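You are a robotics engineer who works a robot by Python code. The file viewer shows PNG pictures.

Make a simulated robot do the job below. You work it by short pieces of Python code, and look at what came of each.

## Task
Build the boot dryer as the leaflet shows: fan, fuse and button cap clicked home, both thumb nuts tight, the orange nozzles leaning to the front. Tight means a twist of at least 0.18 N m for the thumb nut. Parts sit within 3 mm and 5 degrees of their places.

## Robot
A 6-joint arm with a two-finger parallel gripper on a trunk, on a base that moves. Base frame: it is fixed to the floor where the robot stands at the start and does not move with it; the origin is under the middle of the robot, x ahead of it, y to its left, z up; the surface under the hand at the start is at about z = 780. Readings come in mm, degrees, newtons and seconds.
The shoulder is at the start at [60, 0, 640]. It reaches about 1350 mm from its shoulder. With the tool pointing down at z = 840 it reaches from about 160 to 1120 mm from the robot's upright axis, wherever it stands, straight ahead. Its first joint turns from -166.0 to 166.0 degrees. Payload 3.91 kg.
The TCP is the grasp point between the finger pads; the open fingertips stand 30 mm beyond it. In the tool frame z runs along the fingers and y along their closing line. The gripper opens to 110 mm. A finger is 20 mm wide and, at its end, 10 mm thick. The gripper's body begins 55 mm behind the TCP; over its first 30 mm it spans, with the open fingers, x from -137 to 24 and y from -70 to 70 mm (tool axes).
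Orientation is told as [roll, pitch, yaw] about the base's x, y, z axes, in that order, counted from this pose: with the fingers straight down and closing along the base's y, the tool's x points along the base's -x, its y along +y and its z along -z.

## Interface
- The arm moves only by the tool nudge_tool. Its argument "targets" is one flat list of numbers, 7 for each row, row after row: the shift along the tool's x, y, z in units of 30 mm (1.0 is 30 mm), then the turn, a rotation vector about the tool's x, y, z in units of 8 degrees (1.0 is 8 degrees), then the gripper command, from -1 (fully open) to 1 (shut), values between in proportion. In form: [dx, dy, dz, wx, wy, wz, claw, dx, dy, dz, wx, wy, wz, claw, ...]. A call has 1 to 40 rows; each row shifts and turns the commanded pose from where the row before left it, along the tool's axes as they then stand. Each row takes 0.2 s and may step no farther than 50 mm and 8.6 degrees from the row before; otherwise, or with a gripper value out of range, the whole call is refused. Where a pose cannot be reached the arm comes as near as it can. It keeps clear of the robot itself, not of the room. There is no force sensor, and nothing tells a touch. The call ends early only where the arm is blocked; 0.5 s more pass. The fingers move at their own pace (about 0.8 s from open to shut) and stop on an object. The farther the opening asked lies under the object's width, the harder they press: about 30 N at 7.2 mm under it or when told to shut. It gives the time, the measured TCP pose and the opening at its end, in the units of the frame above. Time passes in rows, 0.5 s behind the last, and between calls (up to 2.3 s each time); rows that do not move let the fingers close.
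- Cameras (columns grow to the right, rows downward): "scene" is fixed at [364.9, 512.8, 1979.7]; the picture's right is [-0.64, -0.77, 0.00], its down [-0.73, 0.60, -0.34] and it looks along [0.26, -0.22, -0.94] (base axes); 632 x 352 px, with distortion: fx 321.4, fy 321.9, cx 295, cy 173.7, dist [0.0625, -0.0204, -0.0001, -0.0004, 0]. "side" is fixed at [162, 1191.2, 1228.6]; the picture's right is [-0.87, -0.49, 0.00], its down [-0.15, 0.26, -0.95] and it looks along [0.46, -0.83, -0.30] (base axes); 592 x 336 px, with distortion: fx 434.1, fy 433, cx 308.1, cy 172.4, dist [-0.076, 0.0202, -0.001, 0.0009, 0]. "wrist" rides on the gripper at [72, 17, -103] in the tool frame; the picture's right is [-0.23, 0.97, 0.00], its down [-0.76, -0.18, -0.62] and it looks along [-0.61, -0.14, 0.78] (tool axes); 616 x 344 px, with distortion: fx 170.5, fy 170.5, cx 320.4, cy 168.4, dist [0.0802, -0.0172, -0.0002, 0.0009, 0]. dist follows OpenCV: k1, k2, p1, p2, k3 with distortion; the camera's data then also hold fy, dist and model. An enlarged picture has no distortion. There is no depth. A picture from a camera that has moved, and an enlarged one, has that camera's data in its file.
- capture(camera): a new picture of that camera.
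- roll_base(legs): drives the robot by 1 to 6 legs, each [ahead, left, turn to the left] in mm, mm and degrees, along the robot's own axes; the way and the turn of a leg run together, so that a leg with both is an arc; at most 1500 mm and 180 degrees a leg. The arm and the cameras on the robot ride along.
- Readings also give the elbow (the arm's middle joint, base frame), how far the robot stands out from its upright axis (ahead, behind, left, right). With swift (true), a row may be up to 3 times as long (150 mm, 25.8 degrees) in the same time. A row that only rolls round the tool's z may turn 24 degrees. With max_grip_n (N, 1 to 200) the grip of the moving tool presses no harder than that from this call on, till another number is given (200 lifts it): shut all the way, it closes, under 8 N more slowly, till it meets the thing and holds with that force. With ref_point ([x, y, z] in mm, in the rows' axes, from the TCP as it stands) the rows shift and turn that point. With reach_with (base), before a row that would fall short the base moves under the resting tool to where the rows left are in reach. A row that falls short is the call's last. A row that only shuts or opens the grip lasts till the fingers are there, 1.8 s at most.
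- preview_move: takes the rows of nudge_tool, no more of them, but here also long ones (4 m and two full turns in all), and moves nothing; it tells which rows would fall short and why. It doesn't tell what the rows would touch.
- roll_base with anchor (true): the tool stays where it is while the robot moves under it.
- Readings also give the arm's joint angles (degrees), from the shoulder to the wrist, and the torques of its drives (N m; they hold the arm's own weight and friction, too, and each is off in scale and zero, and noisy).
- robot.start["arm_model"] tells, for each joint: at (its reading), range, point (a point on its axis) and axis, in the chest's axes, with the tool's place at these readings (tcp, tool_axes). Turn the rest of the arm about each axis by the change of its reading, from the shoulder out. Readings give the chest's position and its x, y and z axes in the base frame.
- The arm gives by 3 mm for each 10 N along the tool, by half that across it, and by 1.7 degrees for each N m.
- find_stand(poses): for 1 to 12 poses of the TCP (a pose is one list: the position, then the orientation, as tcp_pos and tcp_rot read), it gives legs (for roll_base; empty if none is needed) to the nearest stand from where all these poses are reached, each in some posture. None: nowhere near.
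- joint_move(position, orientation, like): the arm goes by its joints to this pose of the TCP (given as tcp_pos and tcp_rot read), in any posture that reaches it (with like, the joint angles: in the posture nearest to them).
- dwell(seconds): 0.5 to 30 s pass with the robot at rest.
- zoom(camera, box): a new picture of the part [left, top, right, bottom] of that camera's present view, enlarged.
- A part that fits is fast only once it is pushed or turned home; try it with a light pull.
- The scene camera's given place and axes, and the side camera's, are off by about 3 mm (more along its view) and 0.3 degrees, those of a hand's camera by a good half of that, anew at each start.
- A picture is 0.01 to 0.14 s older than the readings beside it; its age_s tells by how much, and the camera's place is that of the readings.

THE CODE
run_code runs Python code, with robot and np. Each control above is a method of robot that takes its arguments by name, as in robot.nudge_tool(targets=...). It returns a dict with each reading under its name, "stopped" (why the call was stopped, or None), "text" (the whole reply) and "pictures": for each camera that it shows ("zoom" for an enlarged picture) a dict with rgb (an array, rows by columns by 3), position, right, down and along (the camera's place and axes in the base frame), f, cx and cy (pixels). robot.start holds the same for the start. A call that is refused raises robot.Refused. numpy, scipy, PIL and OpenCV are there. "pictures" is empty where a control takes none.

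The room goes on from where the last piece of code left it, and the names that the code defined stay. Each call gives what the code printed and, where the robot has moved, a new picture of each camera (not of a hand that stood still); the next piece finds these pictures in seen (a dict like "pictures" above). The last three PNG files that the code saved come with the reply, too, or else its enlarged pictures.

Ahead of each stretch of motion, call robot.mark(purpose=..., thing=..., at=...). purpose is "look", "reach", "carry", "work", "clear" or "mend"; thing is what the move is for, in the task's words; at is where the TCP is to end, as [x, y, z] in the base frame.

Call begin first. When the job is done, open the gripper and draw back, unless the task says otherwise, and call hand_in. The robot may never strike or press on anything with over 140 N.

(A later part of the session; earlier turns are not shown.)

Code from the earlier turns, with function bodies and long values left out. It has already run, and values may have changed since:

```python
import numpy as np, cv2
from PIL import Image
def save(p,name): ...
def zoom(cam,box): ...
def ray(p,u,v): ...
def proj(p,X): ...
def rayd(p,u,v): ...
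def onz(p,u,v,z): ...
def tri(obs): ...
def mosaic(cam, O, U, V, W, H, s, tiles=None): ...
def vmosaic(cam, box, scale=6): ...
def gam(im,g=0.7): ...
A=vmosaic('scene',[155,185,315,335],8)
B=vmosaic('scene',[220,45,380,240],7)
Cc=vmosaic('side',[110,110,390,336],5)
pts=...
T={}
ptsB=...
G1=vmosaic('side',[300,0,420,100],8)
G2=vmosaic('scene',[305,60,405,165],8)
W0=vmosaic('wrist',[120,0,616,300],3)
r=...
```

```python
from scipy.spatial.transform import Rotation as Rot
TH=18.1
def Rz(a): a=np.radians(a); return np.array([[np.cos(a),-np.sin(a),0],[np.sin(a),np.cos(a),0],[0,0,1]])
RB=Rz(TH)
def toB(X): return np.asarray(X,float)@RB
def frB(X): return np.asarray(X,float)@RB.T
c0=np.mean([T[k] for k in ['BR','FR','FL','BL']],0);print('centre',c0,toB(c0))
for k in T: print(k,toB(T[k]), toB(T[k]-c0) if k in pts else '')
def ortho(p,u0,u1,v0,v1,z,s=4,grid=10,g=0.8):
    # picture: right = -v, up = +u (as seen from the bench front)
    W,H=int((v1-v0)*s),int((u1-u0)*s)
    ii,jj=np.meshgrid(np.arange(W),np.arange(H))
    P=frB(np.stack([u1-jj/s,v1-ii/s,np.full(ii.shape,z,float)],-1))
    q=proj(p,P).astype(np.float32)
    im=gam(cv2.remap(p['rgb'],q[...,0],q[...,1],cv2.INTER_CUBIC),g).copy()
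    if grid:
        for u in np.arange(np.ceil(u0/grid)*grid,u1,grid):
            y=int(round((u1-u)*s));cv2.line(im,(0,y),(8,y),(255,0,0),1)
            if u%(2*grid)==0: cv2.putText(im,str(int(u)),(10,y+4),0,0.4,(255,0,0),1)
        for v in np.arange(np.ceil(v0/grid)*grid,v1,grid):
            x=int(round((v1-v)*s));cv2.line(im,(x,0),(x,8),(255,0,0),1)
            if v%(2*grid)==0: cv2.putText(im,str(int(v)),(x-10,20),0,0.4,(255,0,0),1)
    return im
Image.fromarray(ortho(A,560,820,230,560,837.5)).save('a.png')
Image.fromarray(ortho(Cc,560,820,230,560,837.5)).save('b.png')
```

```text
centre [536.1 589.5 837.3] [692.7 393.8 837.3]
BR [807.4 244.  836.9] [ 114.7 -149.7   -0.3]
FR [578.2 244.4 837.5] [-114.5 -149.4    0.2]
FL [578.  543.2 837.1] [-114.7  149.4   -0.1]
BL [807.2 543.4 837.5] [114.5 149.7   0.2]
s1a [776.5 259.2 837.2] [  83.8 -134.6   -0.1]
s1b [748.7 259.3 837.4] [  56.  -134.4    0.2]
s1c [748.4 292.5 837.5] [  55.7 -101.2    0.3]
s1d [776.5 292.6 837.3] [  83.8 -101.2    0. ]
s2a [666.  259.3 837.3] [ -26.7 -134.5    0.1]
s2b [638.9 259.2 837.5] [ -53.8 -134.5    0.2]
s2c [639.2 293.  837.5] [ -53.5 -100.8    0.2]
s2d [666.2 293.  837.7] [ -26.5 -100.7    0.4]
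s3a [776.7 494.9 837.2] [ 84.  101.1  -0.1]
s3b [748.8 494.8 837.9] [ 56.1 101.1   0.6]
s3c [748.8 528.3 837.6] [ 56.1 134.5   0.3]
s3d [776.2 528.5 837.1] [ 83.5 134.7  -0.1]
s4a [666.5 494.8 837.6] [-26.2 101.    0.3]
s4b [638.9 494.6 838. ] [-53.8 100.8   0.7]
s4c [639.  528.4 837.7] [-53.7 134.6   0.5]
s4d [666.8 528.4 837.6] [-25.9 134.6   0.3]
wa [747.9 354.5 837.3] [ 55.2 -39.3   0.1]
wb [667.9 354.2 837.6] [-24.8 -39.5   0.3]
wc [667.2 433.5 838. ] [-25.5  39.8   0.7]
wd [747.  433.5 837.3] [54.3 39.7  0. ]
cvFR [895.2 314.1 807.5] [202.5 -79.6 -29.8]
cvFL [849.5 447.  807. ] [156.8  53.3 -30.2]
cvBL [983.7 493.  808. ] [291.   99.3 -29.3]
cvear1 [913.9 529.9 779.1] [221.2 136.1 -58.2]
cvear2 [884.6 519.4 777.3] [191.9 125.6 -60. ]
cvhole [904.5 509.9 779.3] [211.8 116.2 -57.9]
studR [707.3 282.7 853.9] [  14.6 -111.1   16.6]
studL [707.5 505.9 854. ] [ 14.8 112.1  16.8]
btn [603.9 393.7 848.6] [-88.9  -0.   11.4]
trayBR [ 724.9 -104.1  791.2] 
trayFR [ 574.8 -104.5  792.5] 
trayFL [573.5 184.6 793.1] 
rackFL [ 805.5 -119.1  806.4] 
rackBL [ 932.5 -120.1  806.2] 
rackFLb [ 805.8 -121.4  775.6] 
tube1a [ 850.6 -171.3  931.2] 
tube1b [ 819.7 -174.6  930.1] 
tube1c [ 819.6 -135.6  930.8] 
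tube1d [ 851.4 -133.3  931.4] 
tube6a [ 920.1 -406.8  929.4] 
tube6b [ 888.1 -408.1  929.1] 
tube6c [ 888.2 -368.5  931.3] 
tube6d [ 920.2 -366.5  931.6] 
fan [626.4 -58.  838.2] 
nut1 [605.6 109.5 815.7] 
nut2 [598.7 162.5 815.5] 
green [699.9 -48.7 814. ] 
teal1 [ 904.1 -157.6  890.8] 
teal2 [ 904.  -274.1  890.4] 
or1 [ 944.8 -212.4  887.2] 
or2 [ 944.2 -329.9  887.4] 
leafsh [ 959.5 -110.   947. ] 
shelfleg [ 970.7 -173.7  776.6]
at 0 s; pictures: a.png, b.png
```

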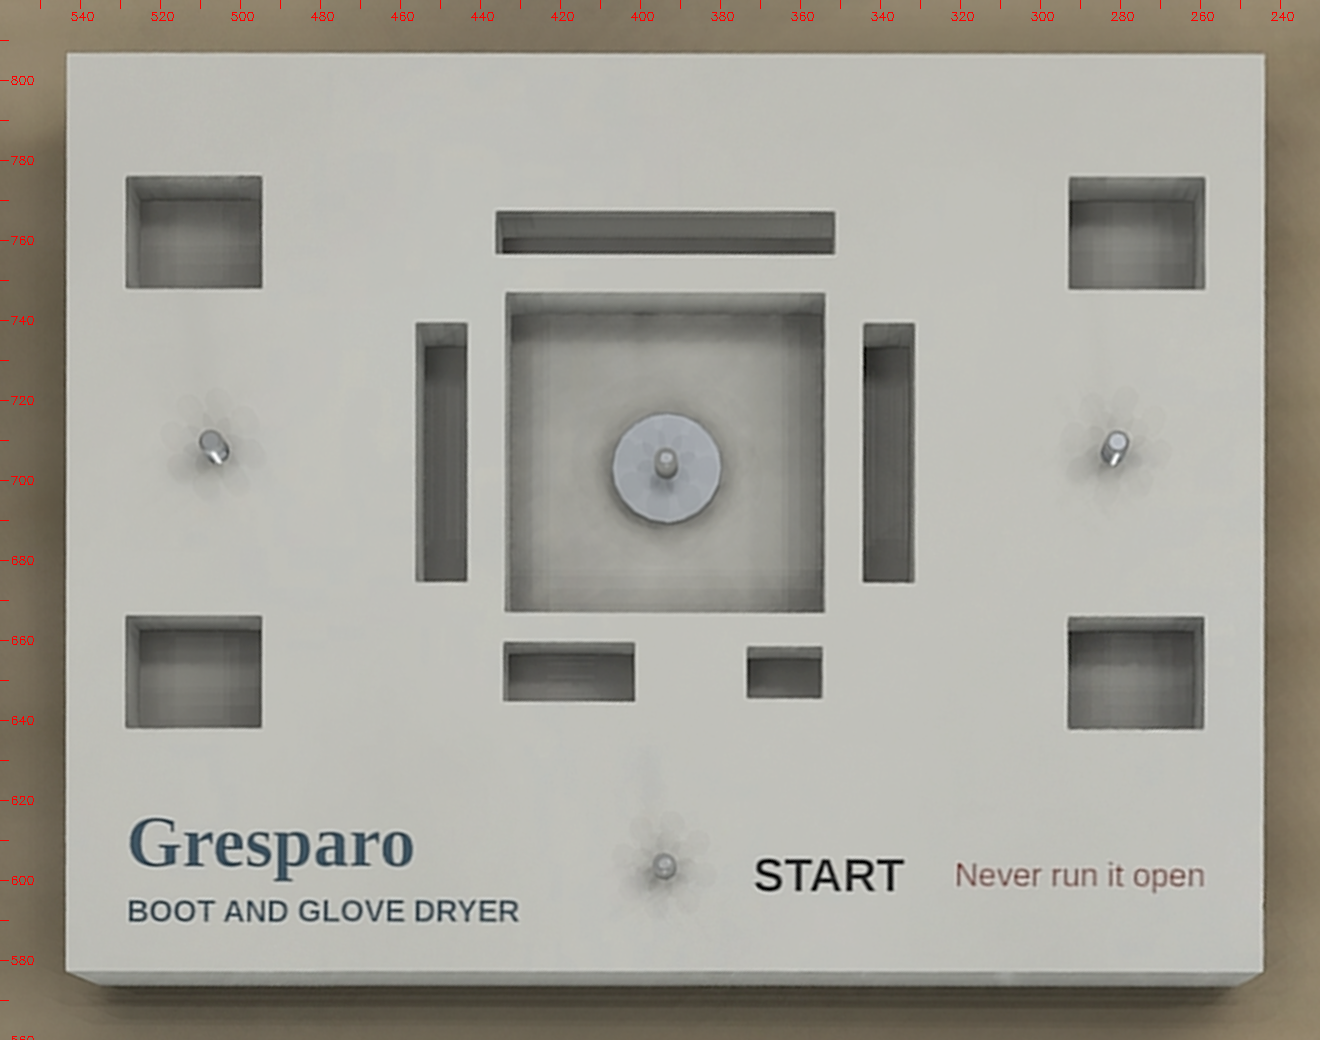

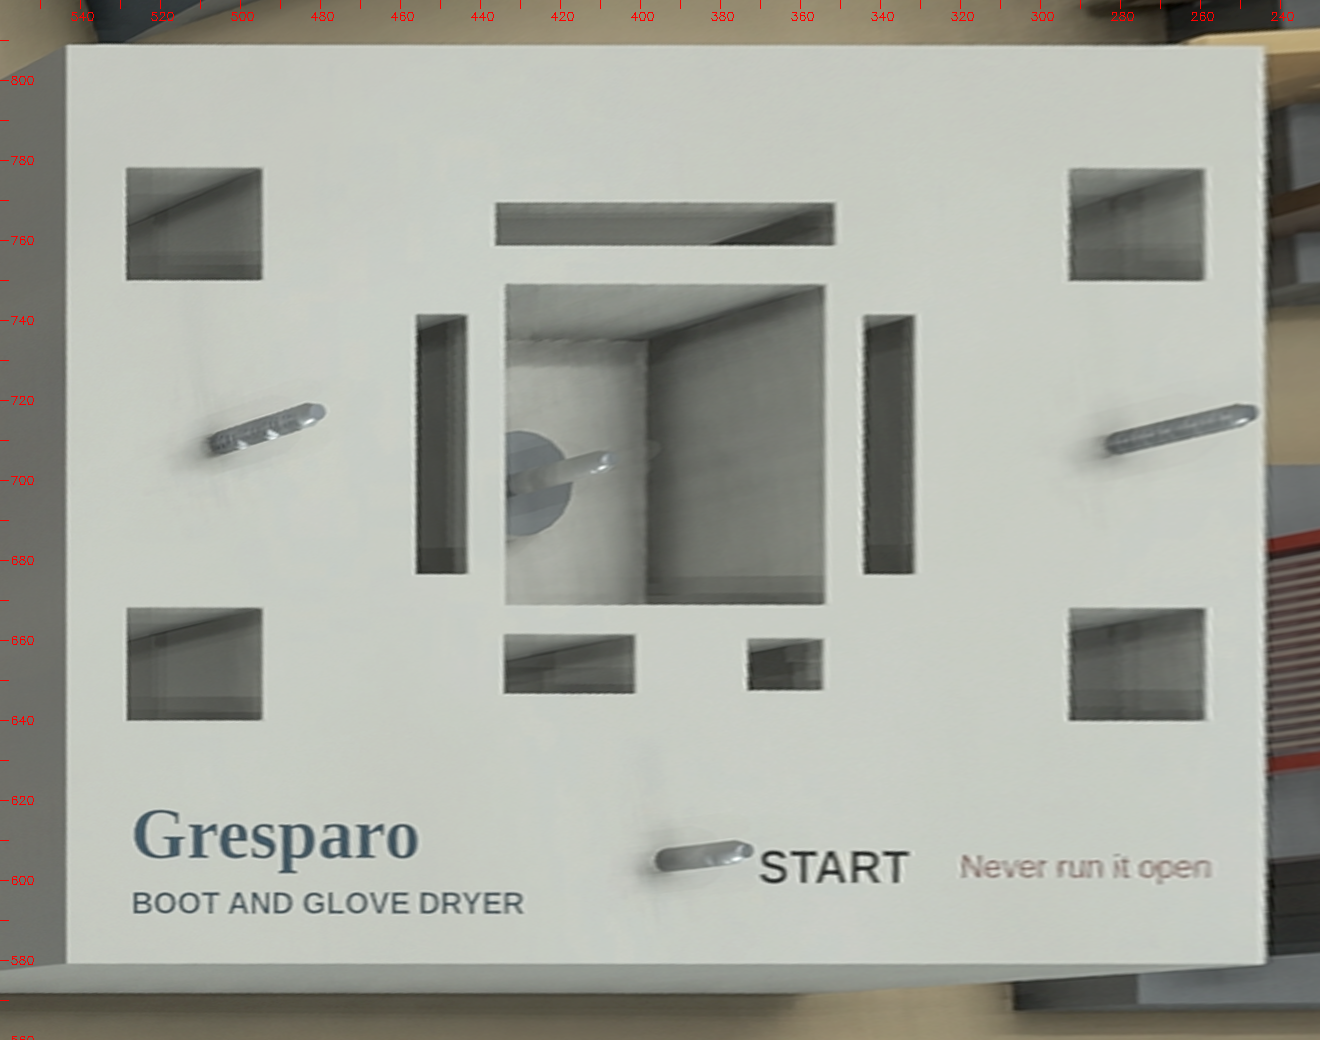

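```python
from scipy.ndimage import map_coordinates, gaussian_filter, gaussian_filter1d
from scipy.optimize import least_squares
def prep(p,sig=0.8):
    if '_g' not in p: p['_g']=np.stack([gaussian_filter(p['rgb'][...,c].astype(float),sig) for c in range(3)],-1)
    return p['_g']
def edgepts(p,a,b,n=12,rng=5,margin=0.12,thr=4,pol=0):
    # subpixel edge points near the image segment a-b
    g=prep(p);a=np.array(a,float);b=np.array(b,float)
    d=b-a;L=np.linalg.norm(d)
    if L<4: return np.zeros((0,2))
    d/=L;nn=np.array([-d[1],d[0]])
    ss=np.arange(-rng-1,rng+1.01,0.25);out=[]
    n=int(max(2,min(n,L/3)))
    for t in np.linspace(margin,1-margin,n):
        c=a+d*L*t
        if not(rng+2<c[0]<g.shape[1]-rng-3 and rng+2<c[1]<g.shape[0]-rng-3): continue
        prof=0
        for o in (-1.5,-0.5,0.5,1.5):
            q=c+d*o+ss[:,None]*nn
            prof=prof+np.stack([map_coordinates(g[...,k],[q[:,1],q[:,0]],order=1) for k in range(3)],-1)/4
        dp=np.gradient(gaussian_filter1d(prof,2,axis=0),0.25,axis=0)
        m=np.linalg.norm(dp,axis=1)/1.73
        if pol: m=m*(np.sign(dp.sum(1))==pol)
        m[:4]=0;m[-4:]=0
        i=int(np.argmax(m))
        if m[i]<thr or i<=4 or i>=len(m)-5: continue
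        den=(m[i-1]-2*m[i]+m[i+1]);off=0.5*(m[i-1]-m[i+1])/den if den<0 else 0
        out.append(c+nn*(ss[i]+0.25*off))
    return np.array(out).reshape(-1,2)
def rect(cu,cv,du,dv,z=0):
    return np.array([[cu+du/2,cv+dv/2,z],[cu+du/2,cv-dv/2,z],[cu-du/2,cv-dv/2,z],[cu-du/2,cv+dv/2,z]],float)
RECTS={'top':(0,0,230,300),'sBL':(70,118,28,34),'sBR':(70,-118,28,34),'sFL':(-40,118,28,34),'sFR':(-40,-118,28,34),'well':(15,0,80,80),
'redL':(15,56,65,13),'redR':(15,-56,65,13),'yel':(70,0,11,85),'brown':(-40,24,15,33),'purple':(-40,-30,13,19)}
def measure_rects(p,cen,z,rng=4):
    res={}
    for k,r in RECTS.items():
        P=frB(rect(*r)+[cen[0],cen[1],z]);q=proj(p,P);v=[]
        for i in range(4):
            e=edgepts(p,q[i],q[(i+1)%4],rng=rng,n=20)
            X=toB(np.array([onz(p,*x,z) for x in e]))-[cen[0],cen[1],0]
            v.append(np.median(X[:,i%2]))
        print(k,'cu %.2f cv %.2f du %.2f dv %.2f'%((v[0]+v[2])/2,(v[1]+v[3])/2,v[0]-v[2],v[3]-v[1]))
measure_rects(A,(692.1,393.8),837.5);print();measure_rects(Cc,(694,393.8),837.5)
```

```text
top cu -0.12 cv 0.01 du 229.43 dv 299.49
sBL cu 69.95 cv 117.82 du 28.27 dv 34.22
sBR cu 69.70 cv -117.91 du 28.23 dv 34.19
sFL cu -39.96 cv 117.93 du 28.25 dv 34.20
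sFR cu -40.24 cv -117.72 du 28.26 dv 34.20
well cu 14.87 cv 0.07 du 80.16 dv 79.96
redL cu 14.97 cv 55.95 du 64.92 dv 13.00
redR cu 14.81 cv -55.85 du 64.99 dv 12.92
yel cu 69.85 cv 0.00 du 10.86 dv 84.97
brown cu -39.92 cv 24.06 du 14.91 dv 32.97
purple cu -40.11 cv -29.82 du 13.03 dv 18.92

top cu 0.01 cv -0.17 du 229.62 dv 299.70
sBL cu 70.13 cv 117.75 du 28.17 dv 34.09
sBR cu 69.94 cv -117.91 du 28.10 dv 33.95
sFL cu -39.87 cv 117.66 du 28.24 dv 33.93
sFR cu -39.99 cv -117.97 du 28.16 dv 34.06
well cu 15.01 cv 0.01 du 80.19 dv 80.01
redL cu 15.08 cv 55.89 du 64.96 dv 12.81
redR cu 14.99 cv -55.93 du 64.92 dv 12.76
yel cu 70.10 cv 0.06 du 10.79 dv 84.85
brown cu -39.88 cv 23.92 du 14.83 dv 32.76
purple cu -39.96 cv -30.00 du 12.98 dv 18.80
at 0 s; pictures: none, as the robot has not moved
```

```python
TS=vmosaic('side',[296,172,378,250],14);Image.fromarray(gam(TS['rgb'])).save('a.png')
TC=vmosaic('scene',[268,146,352,238],13);Image.fromarray(gam(TC['rgb'])).save('b.png')
TW=vmosaic('wrist',[300,8,470,130],8);Image.fromarray(gam(TW['rgb'])).save('c.png')
```

```text
at 0 s; pictures: a.png, b.png, c.png
```

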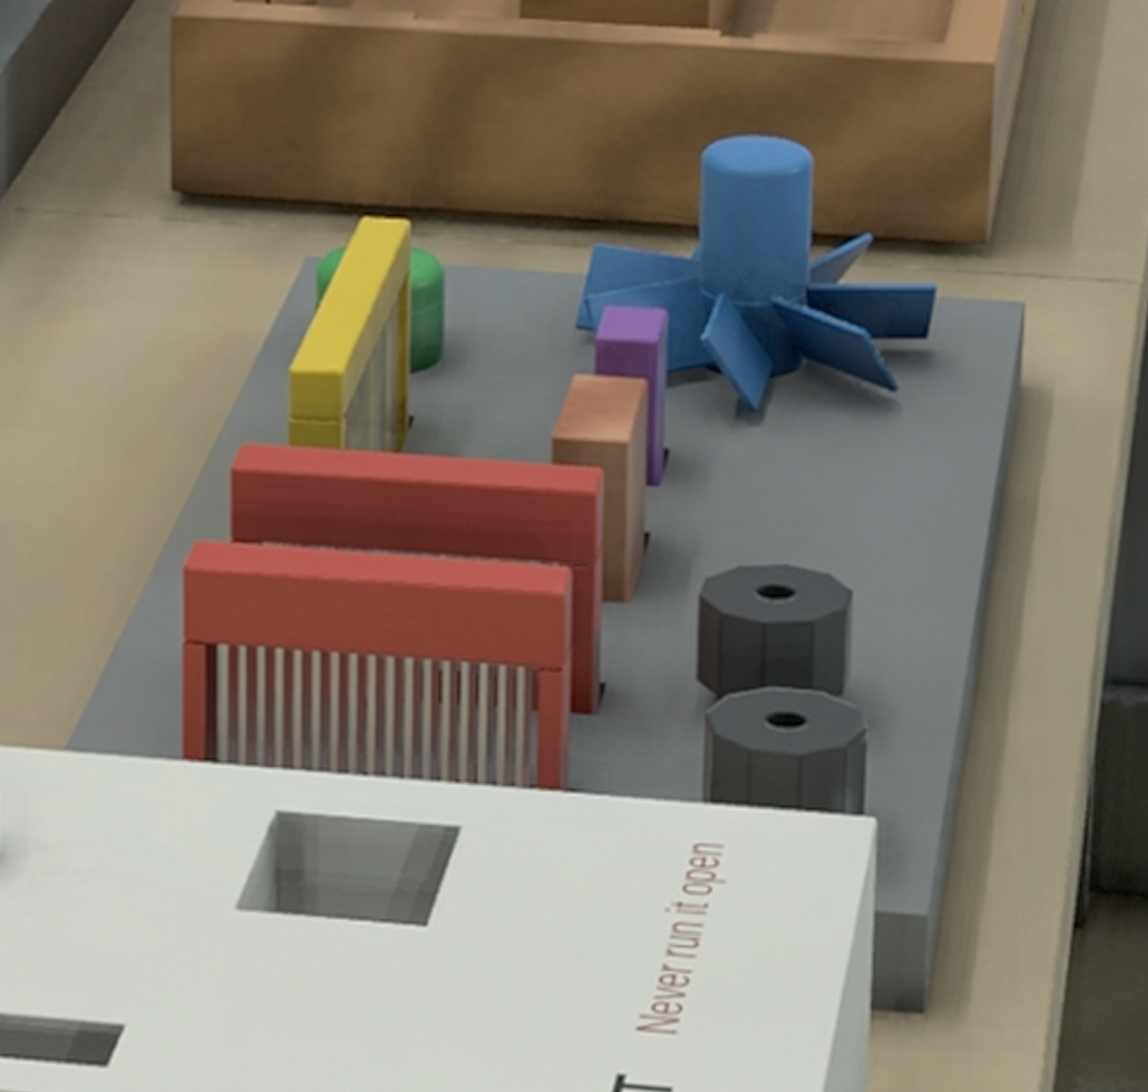

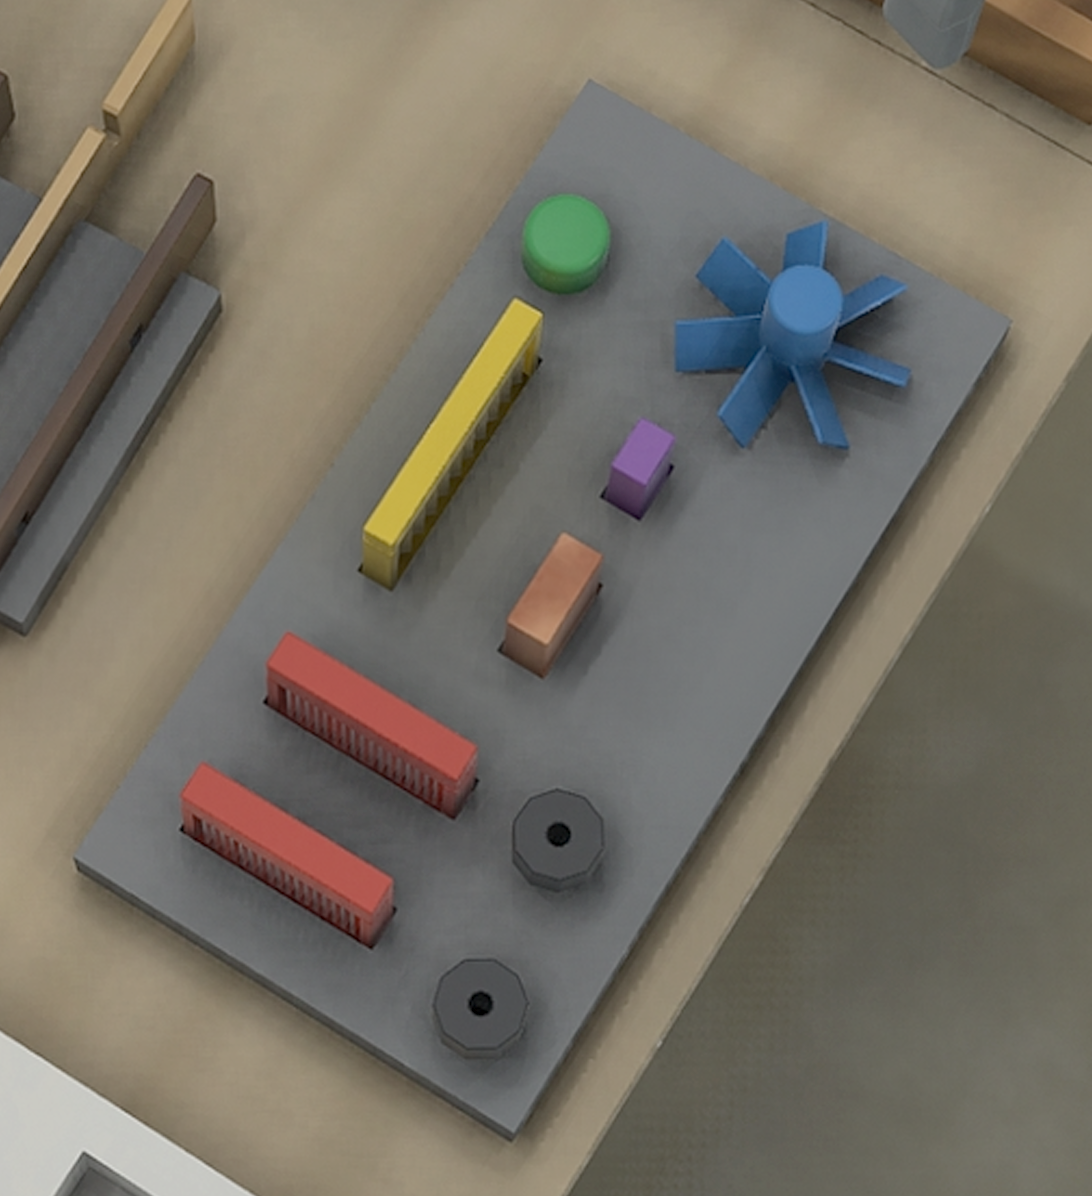

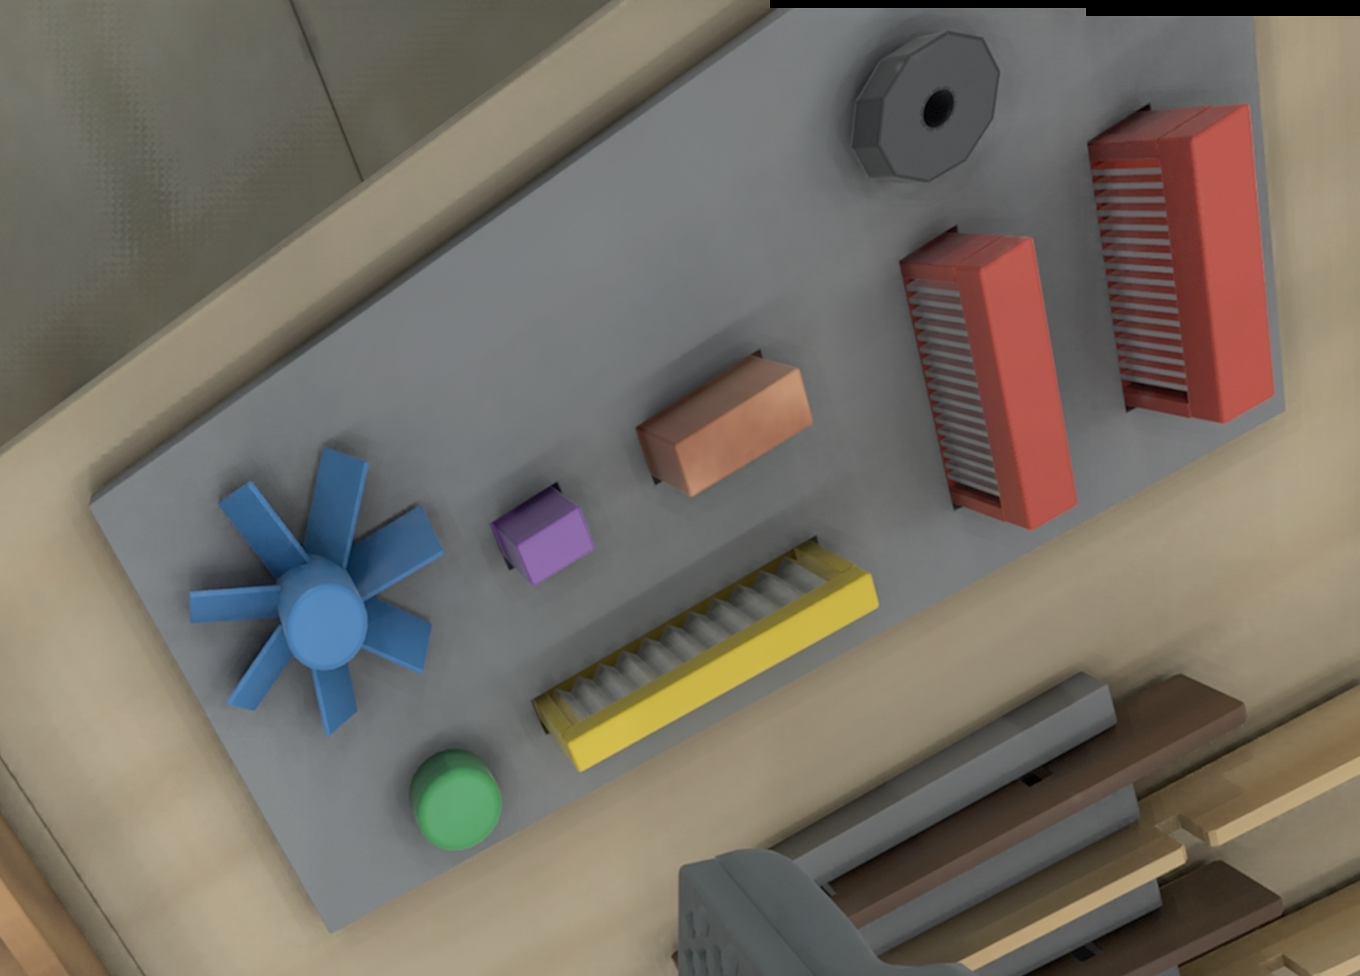

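```python
R0=np.diag([-1.,1,-1])
def rpy2R(rpy): return Rot.from_euler('xyz',rpy,degrees=True).as_matrix()@R0
def R2rpy(R): return Rot.from_matrix(R@R0.T).as_euler('xyz',degrees=True)
def boxedges(c,d,R=np.eye(3)):
    c=np.array(c,float);d=np.array(d,float)/2
    V=np.array([[i,j,k] for i in(-1,1) for j in(-1,1) for k in(-1,1)])*d
    E=[(a,b) for a in range(8) for b in range(a+1,8) if bin(a^b).count('1')==1]
    return [(c+R@V[a],c+R@V[b]) for a,b in E]
def draw(p,segs,im=None,col=(255,0,0),g=0.75):
    if im is None: im=gam(p['rgb'],g).copy()
    for a,b in segs:
        q=proj(p,np.array([a,b]))
        if np.abs(q).max()<1e5: cv2.line(im,tuple(np.round(q[0]*16).astype(int).tolist()),tuple(np.round(q[1]*16).astype(int).tolist()),col,1,cv2.LINE_AA,4)
    return im
def fingers(pos,R,w):
    s=[]
    for sg in(-1,1): s+=boxedges(pos+R@np.array([0,sg*(w/2+5),15]),[20,10,30],R)
    return s
st=robot.start
P0=np.array(st['tcp_pos']);Rs=rpy2R(st['tcp_rot'])
WF=vmosaic('wrist',[215,100,465,200],6)
Image.fromarray(draw(WF,fingers(P0,Rs,110))).save('a.png')
GS=vmosaic('side',[346,48,388,94],20)
Image.fromarray(draw(GS,fingers(P0,Rs,110))).save('b.png')
GC=vmosaic('scene',[328,124,356,156],24)
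Image.fromarray(draw(GC,fingers(P0,Rs,110))).save('c.png')
```

```text
at 0 s; pictures: a.png, b.png, c.png
```

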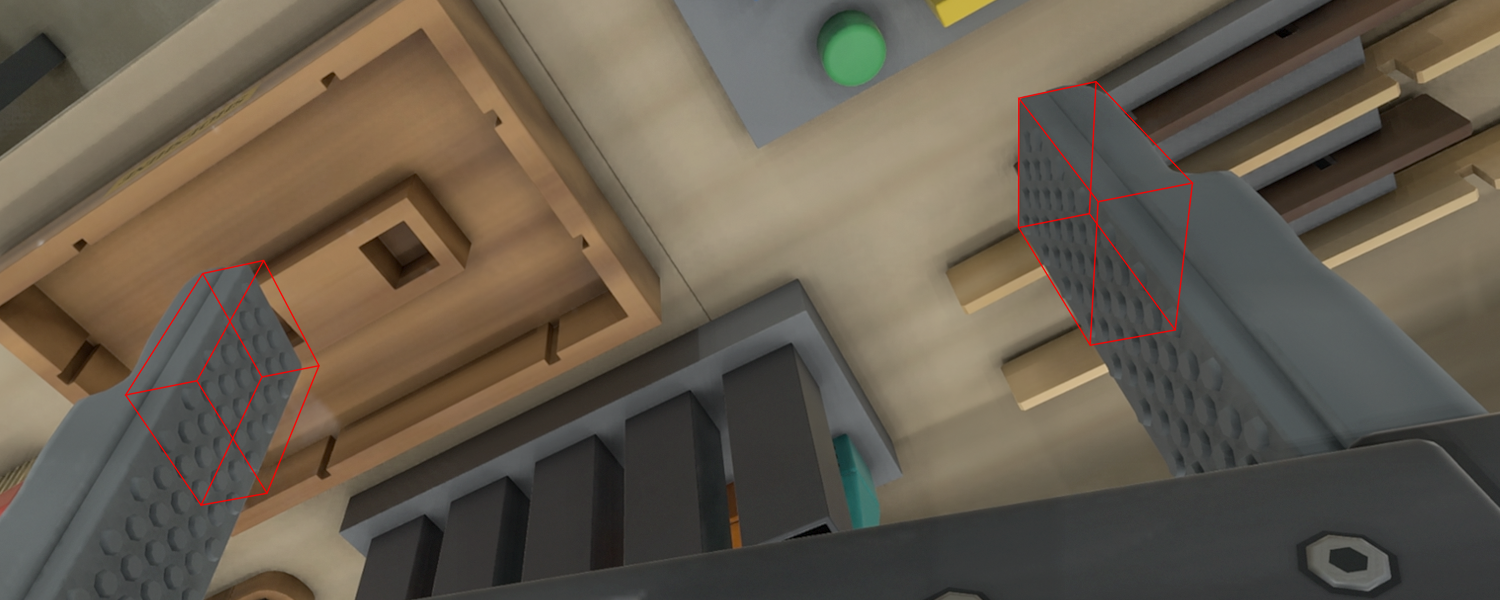

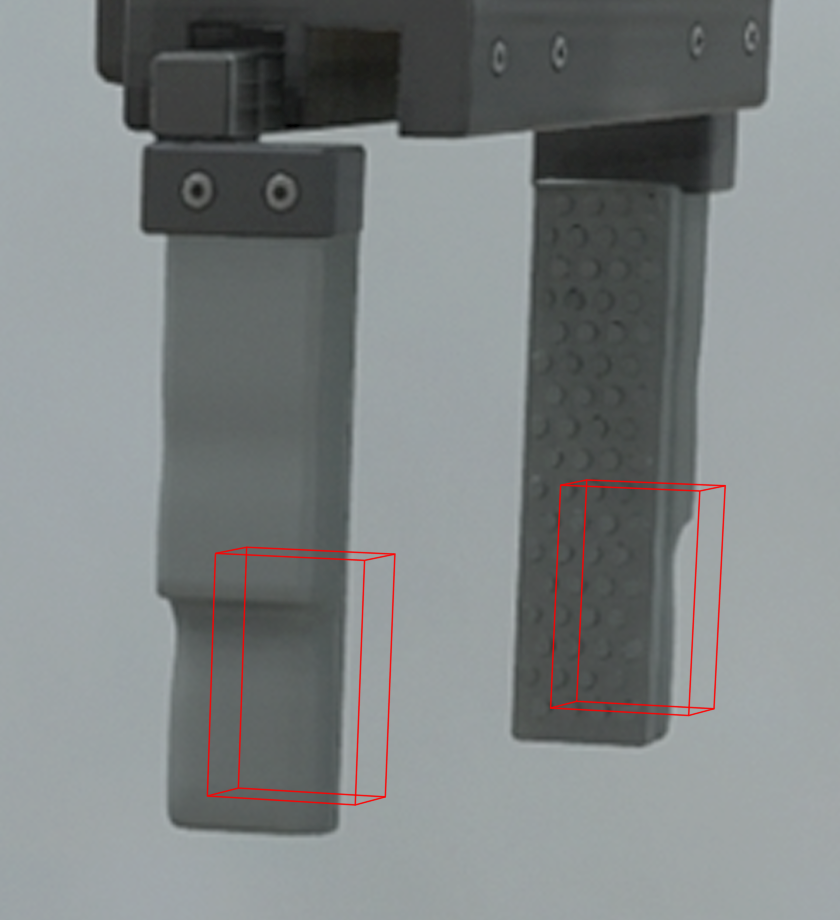

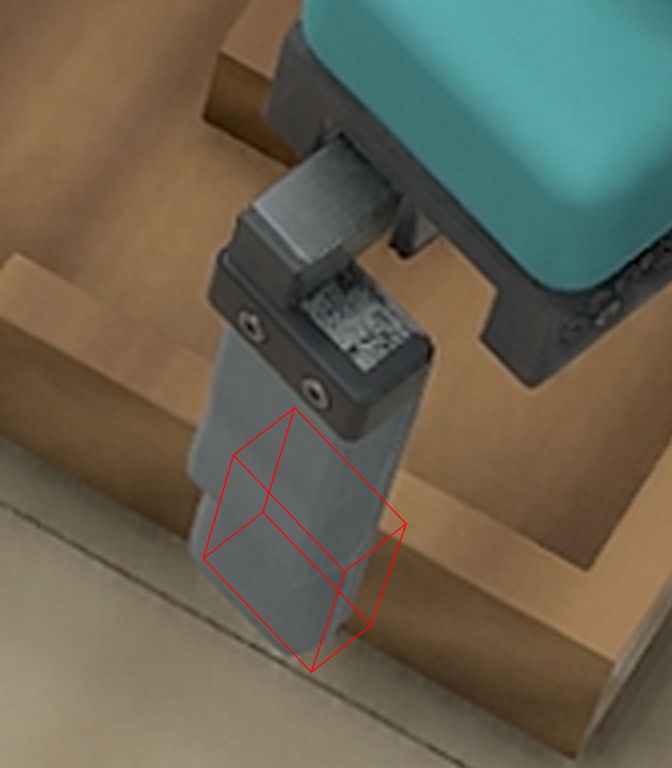

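```python
for p in (A,B,TC,GC,G2): p['cam']='scene'
for p in (Cc,TS,GS,G1): p['cam']='side'
for p in (W0,TW,WF): p['cam']='wrist'
WB=vmosaic('wrist',[470,15,600,130],8);WB['cam']='wrist'
Image.fromarray(gam(WB['rgb'])).save('a.png')
WS=vmosaic('wrist',[150,170,510,270],4);WS['cam']='wrist'
Image.fromarray(gam(WS['rgb'])).save('b.png')
WT=vmosaic('wrist',[225,105,425,185],7);WT['cam']='wrist'
Image.fromarray(gam(WT['rgb'],0.6)).save('c.png')
```

```text
at 0 s; pictures: a.png, b.png, c.png
```

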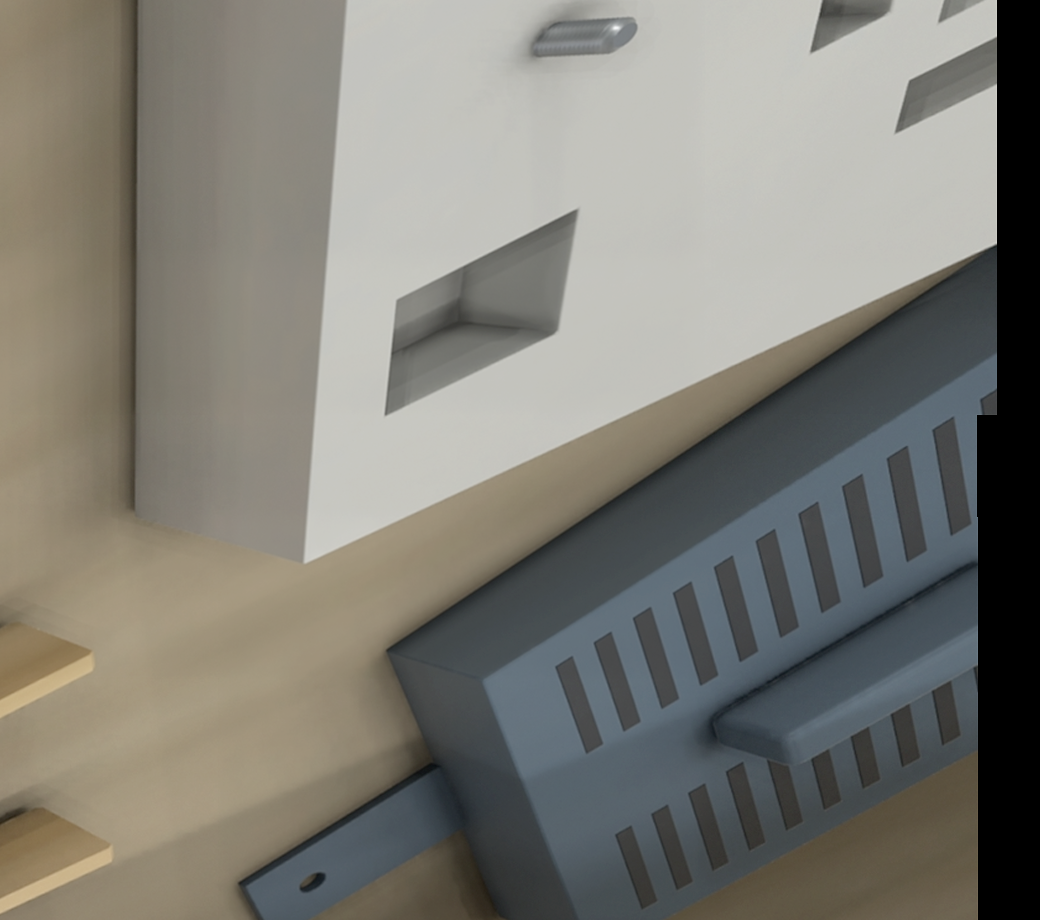

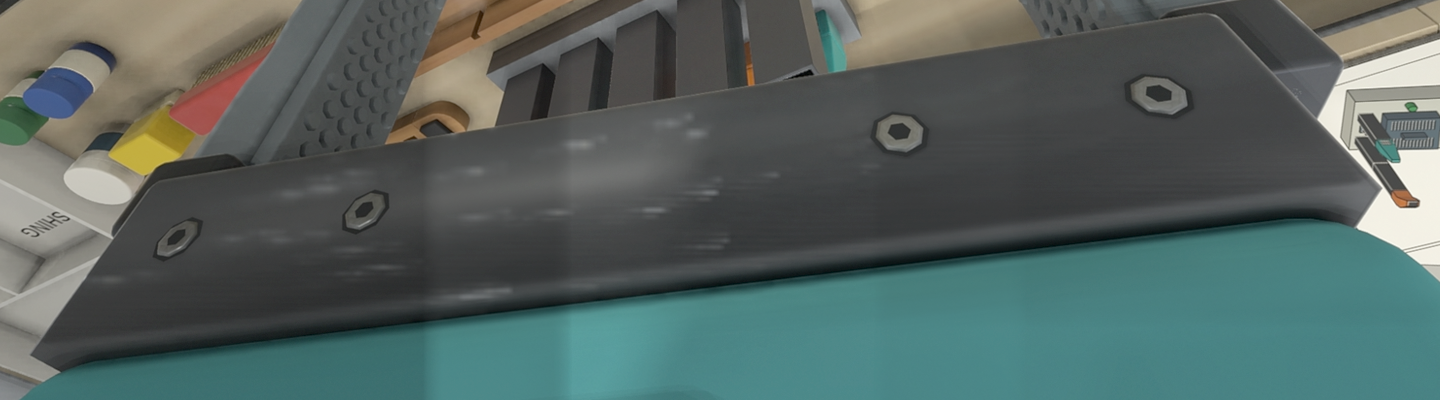

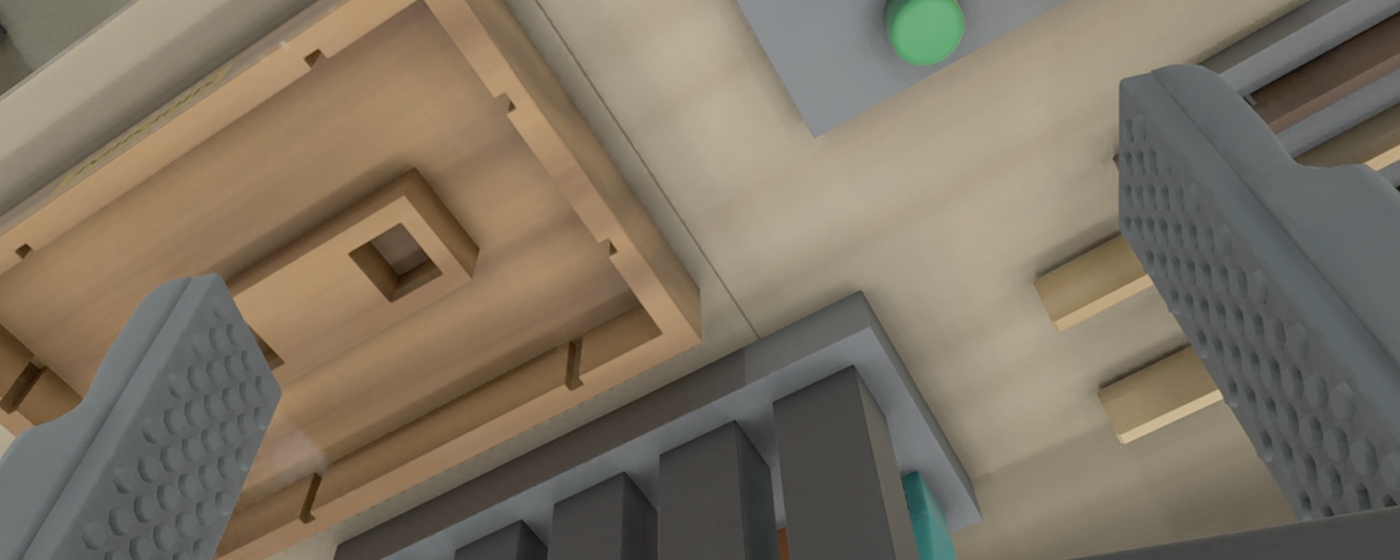

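```python
for p in (WB,WS,WT,W0,TW,WF,GS,GC,G1,G2): p['stop']=0
STOPS={0:dict(pos=P0,R=Rs,w=110.0)}
PAR={}  # name -> (value array, prior mean, prior sigma)
def addpar(n,v,s,mean=None):
    v=np.atleast_1d(np.array(v,float));PAR[n]=[v.copy(),v.copy() if mean is None else np.array(mean,float),np.broadcast_to(np.array(s,float),v.shape).copy()]
addpar('scene',np.zeros(6),[3,3,5,.3,.3,.3]);addpar('side',np.zeros(6),[3,3,5,.3,.3,.3]);addpar('wrist',np.zeros(6),[1.7,1.7,2.5,.17,.17,.17])
addpar('base',[690,394,840,18.1],[50,50,50,5])
addpar('stop0',np.zeros(6),[.4,.4,.4,.05,.05,.05])
addpar('pad',[10,0,30],[.5,.5,.3]);addpar('hs',[24,20,42,-65],[1,20,20,20]);addpar('fs',[6,14,-47],[3,5,10])
def cur(): return {k:v[0] for k,v in PAR.items()}
def stoppose(i,V=None):
    V=V or cur();s=STOPS[i];d=V.get('stop%d'%i,np.zeros(6))
    return s['pos']+d[:3],Rot.from_rotvec(np.radians(d[3:])).as_matrix()@s['R']
def cor(p,V=None):
    V=V or cur();c=V[p['cam']]
    M=np.stack([p['right'],p['down'],p['along']],1).astype(float)
    U_,_,Vt=np.linalg.svd(M);M=U_@Vt
    pos=np.array(p['position'],float)+M@c[:3];M=M@Rot.from_rotvec(np.radians(c[3:])).as_matrix()
    if p['cam']=='wrist' and 'stop%d'%p.get('stop',-1) in V:
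        d=V['stop%d'%p['stop']];dR=Rot.from_rotvec(np.radians(d[3:])).as_matrix();s=STOPS[p['stop']]
        pos=s['pos']+d[:3]+dR@(pos-s['pos']);M=dR@M
    q=dict(p);q.update(position=pos,right=M[:,0],down=M[:,1],along=M[:,2]);return q
def basept(X,V=None):
    b=(V or cur())['base'];return frB([b[0],b[1],b[2]])+np.asarray(X,float)@Rz(b[3]).T
def toolpt(i,X,V=None):
    pos,R=stoppose(i,V);return pos+np.asarray(X,float)@R.T
OBS=[] # (pic, fn(V)->X, uv, sigma, label)
EOBS=[] # (pic, fn(V)->(2,3), pts, sigma, label)
def addworld(n,obs,sig=1.5):
    if 'w_'+n not in PAR:
        X,e=tri([(cor(p),u,v) for p,u,v in obs]);addpar('w_'+n,X,1e3)
    for p,u,v in obs: OBS.append((p,(lambda V,n=n:V['w_'+n]),np.array([u,v],float),sig,n))
def padc(i,sx,sy): return lambda V:toolpt(i,[sx*V['pad'][0],sy*(STOPS[i]['w']/2+V['pad'][1]),V['pad'][2]],V)
def hsc(i,k): return lambda V:toolpt(i,[V['hs'][0],np.sign(k)*V['hs'][abs(k)],V['hs'][3]],V)
def fsc(i,sx,sy): return lambda V:toolpt(i,[sx*V['fs'][0],sy*(STOPS[i]['w']/2+V['fs'][1]),V['fs'][2]],V)
def addobs(p,fn,uv,s,l): OBS.append((p,fn,np.array(uv,float),s,l))
for sx,sy,uv in[(1,-1,(219,274)),(-1,-1,(282,388)),(1,1,(1119,80)),(-1,1,(1119,231))]: addobs(WT,padc(0,sx,sy),uv,2.5,'pad')
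for sx,sy,uv in[(-1,-1,(512,741)),(1,-1,(650,746)),(1,1,(338,833))]: addobs(GS,padc(0,sx,sy),uv,3,'padS')
for k,a,b in[(-2,(178,238),(751,36)),(-1,(365,211),(698,41)),(1,(900,132),(559,52)),(2,(1159,94),(499,56))]:
    addobs(WS,hsc(0,k),a,2.5,'hs');addobs(GS,hsc(0,k),b,2,'hsS')
for sx,a,b in[(-1,(197,190),(250,325)),(1,(280,191),(314,393))]:
    addobs(GS,fsc(0,sx,1),a,2,'fsS');addobs(GC,fsc(0,sx,1),b,2,'fsC')
addworld('trayBR',[(TC,589,79),(TS,306,257),(TW,332,932)],2)
addworld('trayFR',[(TC,1011,321),(TS,1025,302),(TW,91,503)],2)
addworld('trayFL',[(TC,512,1133),(TS,924,913)],2)
addworld('trayBL',[(TC,75,860),(TW,1286,411)],2)
addworld('nut1',[(TC,559,834),(TS,776,592),(TW,938,107)])
addworld('nut2',[(TC,481,1003),(TS,786,720)])
addworld('fan',[(TC,805,299),(TS,757,155),(TW,326,626)],2)
addworld('purple',[(TC,643,451),(TS,632,324),(TW,555,545)],2)
addworld('brown',[(TC,555,589),(TS,600,409),(TW,744,430)],2)
addworld('rackFL',[(B,549,651),(Cc,910,363),(WT,870,326)])
addworld('rackBL',[(B,367,545),(Cc,708,350),(WT,981,522)])
addworld('cvholeR',[(A,385,137),(WB,312,882)])
addworld('cvFR',[(A,483,241),(Cc,471,675),(WB,484,680)])
RECTS.update({'sBL':(70,118,28.4,34.4),'sBR':(70,-118,28.4,34.4),'sFL':(-40,118,28.4,34.4),'sFR':(-40,-118,28.4,34.4)})
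def addbase(p,names=None,rng=4,pc=None,tag='',sig=0.6,skip=()):
    pc=pc or cor(p);n=0
    for k,r in RECTS.items():
        if names and k not in names: continue
        Q=rect(*r)
        for i in range(4):
            if (k,i) in skip: continue
            seg=Q[[i,(i+1)%4]];W_=basept(seg)
            if ((W_-pc['position'])@pc['along']).min()<20: continue
            q=proj(pc,W_)
            e=edgepts(p,q[0],q[1],rng=rng,n=8,thr=6)
            if len(e)>=2: EOBS.append((p,(lambda V,seg=seg:basept(seg,V)),e,sig*np.sqrt(len(e)/2),tag+k+str(i)));n+=1
    return n
def solve(verbose=True,free=None):
    names=[k for k in PAR if free is None or k in free];sz=[len(PAR[k][0]) for k in names];x0=np.concatenate([PAR[k][0] for k in names])
    def unpack(x):
        V=cur();o=0
        for k,s in zip(names,sz): V[k]=x[o:o+s];o+=s
        return V
    def res(x,det=False):
        V=unpack(x);cc={};r=[];D=[]
        def C_(p):
            if id(p) not in cc: cc[id(p)]=cor(p,V)
            return cc[id(p)]
        for p,fn,uv,s,l in OBS:
            e=proj(C_(p),fn(V))-uv;r.append(e/s);D.append((l,p['cam'],p.get('stop'),e,s))
        for p,fn,pts_,s,l in EOBS:
            q=proj(C_(p),fn(V));d=q[1]-q[0];d/=np.linalg.norm(d);e=(pts_-q[0])@np.array([-d[1],d[0]]);r.append(e/s);D.append((l,p['cam'],p.get('stop'),np.array([e.mean()]),1))
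        if det: return D
        for k in names: r.append((V[k]-PAR[k][1])/PAR[k][2])
        return np.concatenate(r)
    s=least_squares(res,x0,loss='soft_l1',f_scale=1.5,x_scale='jac')
    V=unpack(s.x)
    for k in names: PAR[k][0]=V[k].copy()
    sd=unpack(np.sqrt(np.diag(np.linalg.inv(s.jac.T@s.jac))))
    if verbose:
        with np.printoptions(precision=2):
            for k in names:
                if k.startswith('w_'): print(k,toB(V[k]))
                else: print(k,V[k],'+-',sd[k])
            for l,c,i,e,sg in res(s.x,True):
                if np.abs(e).max()>1.6*sg: print('  res',l,c,i,e)
    print('cost',s.cost)
PAR['base'][0]=np.array([692.0,393.8,837.5,18.1]);print(addbase(A))
PAR['base'][0]=np.array([694.0,393.8,837.5,18.1]);print(addbase(Cc))
for X,uv in [((115,-150,0),(305,563)),((84.2,-135.2,0),(385,416)),((55.8,-135.2,0),(397,299)),((55.8,-100.8,0),(580,208)),((84.2,-100.8,0),(557,333)),((75.5,-42.5,0),(895,133)),((47.5,-62.5,0),(811,53))]:
    addobs(WB,(lambda V,X=X:basept(X,V)),uv,1.5,'baseW')
solve()
```

```text
44
44
scene [ 0.91  1.03 -6.6  -0.02  0.01  0.1 ] +- [1.51 1.45 0.86 0.07 0.07 0.09]
side [ 1.79 -2.35 -5.    0.05  0.14  0.07] +- [1.82 0.76 0.76 0.03 0.09 0.05]
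wrist [ 1.01  0.02  1.17  0.11  0.08 -0.05] +- [0.2  0.33 0.58 0.09 0.08 0.07]
base [689.97 396.28 841.7   17.93] +- [0.84 0.64 0.59 0.09]
stop0 [ 0.06 -0.   -0.07 -0.    0.01 -0.01] +- [0.4  0.4  0.4  0.04 0.05 0.05]
pad [ 9.75  0.85 30.03] +- [0.17 0.25 0.3 ]
hs [ 23.46  25.29  46.01 -64.38] +- [0.22 0.25 0.37 0.39]
fs [  5.53  16.62 -48.94] +- [0.13 0.56 0.42]
w_trayBR [ 720.29 -101.88  797.46]
w_trayFR [ 570.34 -102.    797.76]
w_trayFL [570.03 187.6  797.93]
w_trayBL [718.98 187.79 797.36]
w_nut1 [601.79 111.66 819.73]
w_nut2 [595.12 164.71 819.62]
w_fan [622.42 -58.73 840.89]
w_purple [639.87   2.35 826.32]
w_brown [639.64  52.73 828.26]
w_rackFL [ 801.62 -118.3   810.71]
w_rackBL [ 929.16 -119.85  810.86]
w_cvholeR [972.09 299.08 783.76]
w_cvFR [891.99 316.3  812.42]
cost 28.018005872939817
at 0 s; pictures: none, as the robot has not moved
```

```python
def box_segs(x,cam_pos,h,which='all',frame=None):
    # x: cu,cv,ztop,du,dv,yaw(,tilt u, tilt v); returns visible edges (silhouette and creases)
    R=Rz(TH+x[5])
    if len(x)>6: R=R@Rot.from_rotvec(np.radians([x[6],x[7],0])).as_matrix()
    top=frB(x[:3]);Q=rect(0,0,x[3],x[4])
    Tp=top+Q@R.T;Bt=top+(Q-[0,0,h])@R.T
    N=np.array([[1,0,0],[0,-1,0],[-1,0,0],[0,1,0]])@R.T
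    vis=[(cam_pos-Tp[i])@N[i]>0 for i in range(4)]
    S=[]
    for i in range(4):
        S.append((('t',i,not vis[i]),Tp[i],Tp[(i+1)%4]))
        if vis[i] or vis[i-1]: S.append((('v',i,vis[i]!=vis[i-1]),Tp[i],Bt[i]))
    return S
def fitbox(pics,x0,h,sig,rngs=(8,4,3),sil=True,thr=3):
    x=np.array(x0,float);x0=x.copy();sig=np.array(sig,float);pcs=[cor(p) for p in pics]
    for rng in rngs:
        E=[]
        for p,pc in zip(pics,pcs):
            for j,(lab,a,b) in enumerate(box_segs(x,pc['position'],h)):
                if sil and not lab[2]: continue
                q=proj(pc,np.array([a,b]));e=edgepts(p,q[0],q[1],rng=rng,n=10,margin=0.2,thr=thr)
                if len(e)>=2: E.append((pc,lab[:2],e,np.linalg.norm(a-pc['position'])/pc['f']))
        def res(x):
            r=[(x-x0)/sig]
            for pc,lab,e,sc in E:
                S=[s for s in box_segs(x,pc['position'],h) if s[0][:2]==lab]
                if not S: r.append(np.zeros(len(e)));continue
                q=proj(pc,np.array(S[0][1:]));d=q[1]-q[0];d/=np.linalg.norm(d)
                r.append((e-q[0])@np.array([-d[1],d[0]])*sc/0.15/np.sqrt(len(e)/2))
            return np.concatenate(r)
        s=least_squares(res,x,loss='soft_l1');x=s.x
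    return x,s.cost
PB={}
for n,x0,h in [('red1',[668,106,829,62,10,0],22),('red2',[668,150,829,62,10,0],22),('yel',[692,27,829,8,82,0],22),('purple',[639.9,2.3,826.3,10,16,0],18),('brown',[639.6,52.7,828.3,12,30,0],18)]:
    PB[n]=x0
for n,o in [('red1',[(TC,372,706),(TS,418,467),(TW,1024,380)]),('red2',[(TC,287,836),(TS,378,565),(TW,1233,262)]),('yel',[(TC,453,421),(TW,722,677)]),('green',[(TC,566,236),(TW,457,806)])]:
    X,e=tri([(cor(p),u,v) for p,u,v in o]);print(n,toB(X),e)
    if n in PB: PB[n][:3]=toB(X)
ims=[gam(p['rgb']).copy() for p in (TS,TC,TW)]
with np.printoptions(precision=2):
  for n in PB:
    x,c=fitbox([TS,TC,TW],PB[n],15,[3,3,3,3,3,3]);PB[n]=x;print(n,x,c)
    for im,p in zip(ims,(TS,TC,TW)): draw(cor(p),[s[1:] for s in box_segs(x,cor(p)['position'],x[2]-797.6)],im,(0,255,255))
for im,f in zip(ims,'abc'): Image.fromarray(im).save(f+'.png')
```

```text
red1 [663.6 112.2 837.7] [array([3. , 0.8]), array([5.5, 4.1]), array([3.5, 7.5])]
red2 [663.7 157.3 838.4] [array([1.7, 1.8]), array([4.5, 2. ]), array([0.9, 7.1])]
yel [690.   28.1 839.5] [array([-0.3, -0.5]), array([ 0.1, -0.6])]
green [696.5 -48.2 812.6] [array([0.3, 0.6]), array([-0.1,  0.7])]
red1 [664.66 112.5  838.66  63.57  11.27   0.2 ] 9.078738142856938
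red2 [664.48 157.4  838.77  63.53  11.1    0.32] 9.113153876701668
yel [690.47  27.63 838.59   8.74  83.5    0.43] 25.9864615002516
purple [640.64   2.53 826.82  10.39  16.99   0.89] 23.427398521655242
brown [639.77  52.48 828.85  13.63  31.    -0.14] 24.756111718866237
at 0 s; pictures: a.png, b.png, c.png
```

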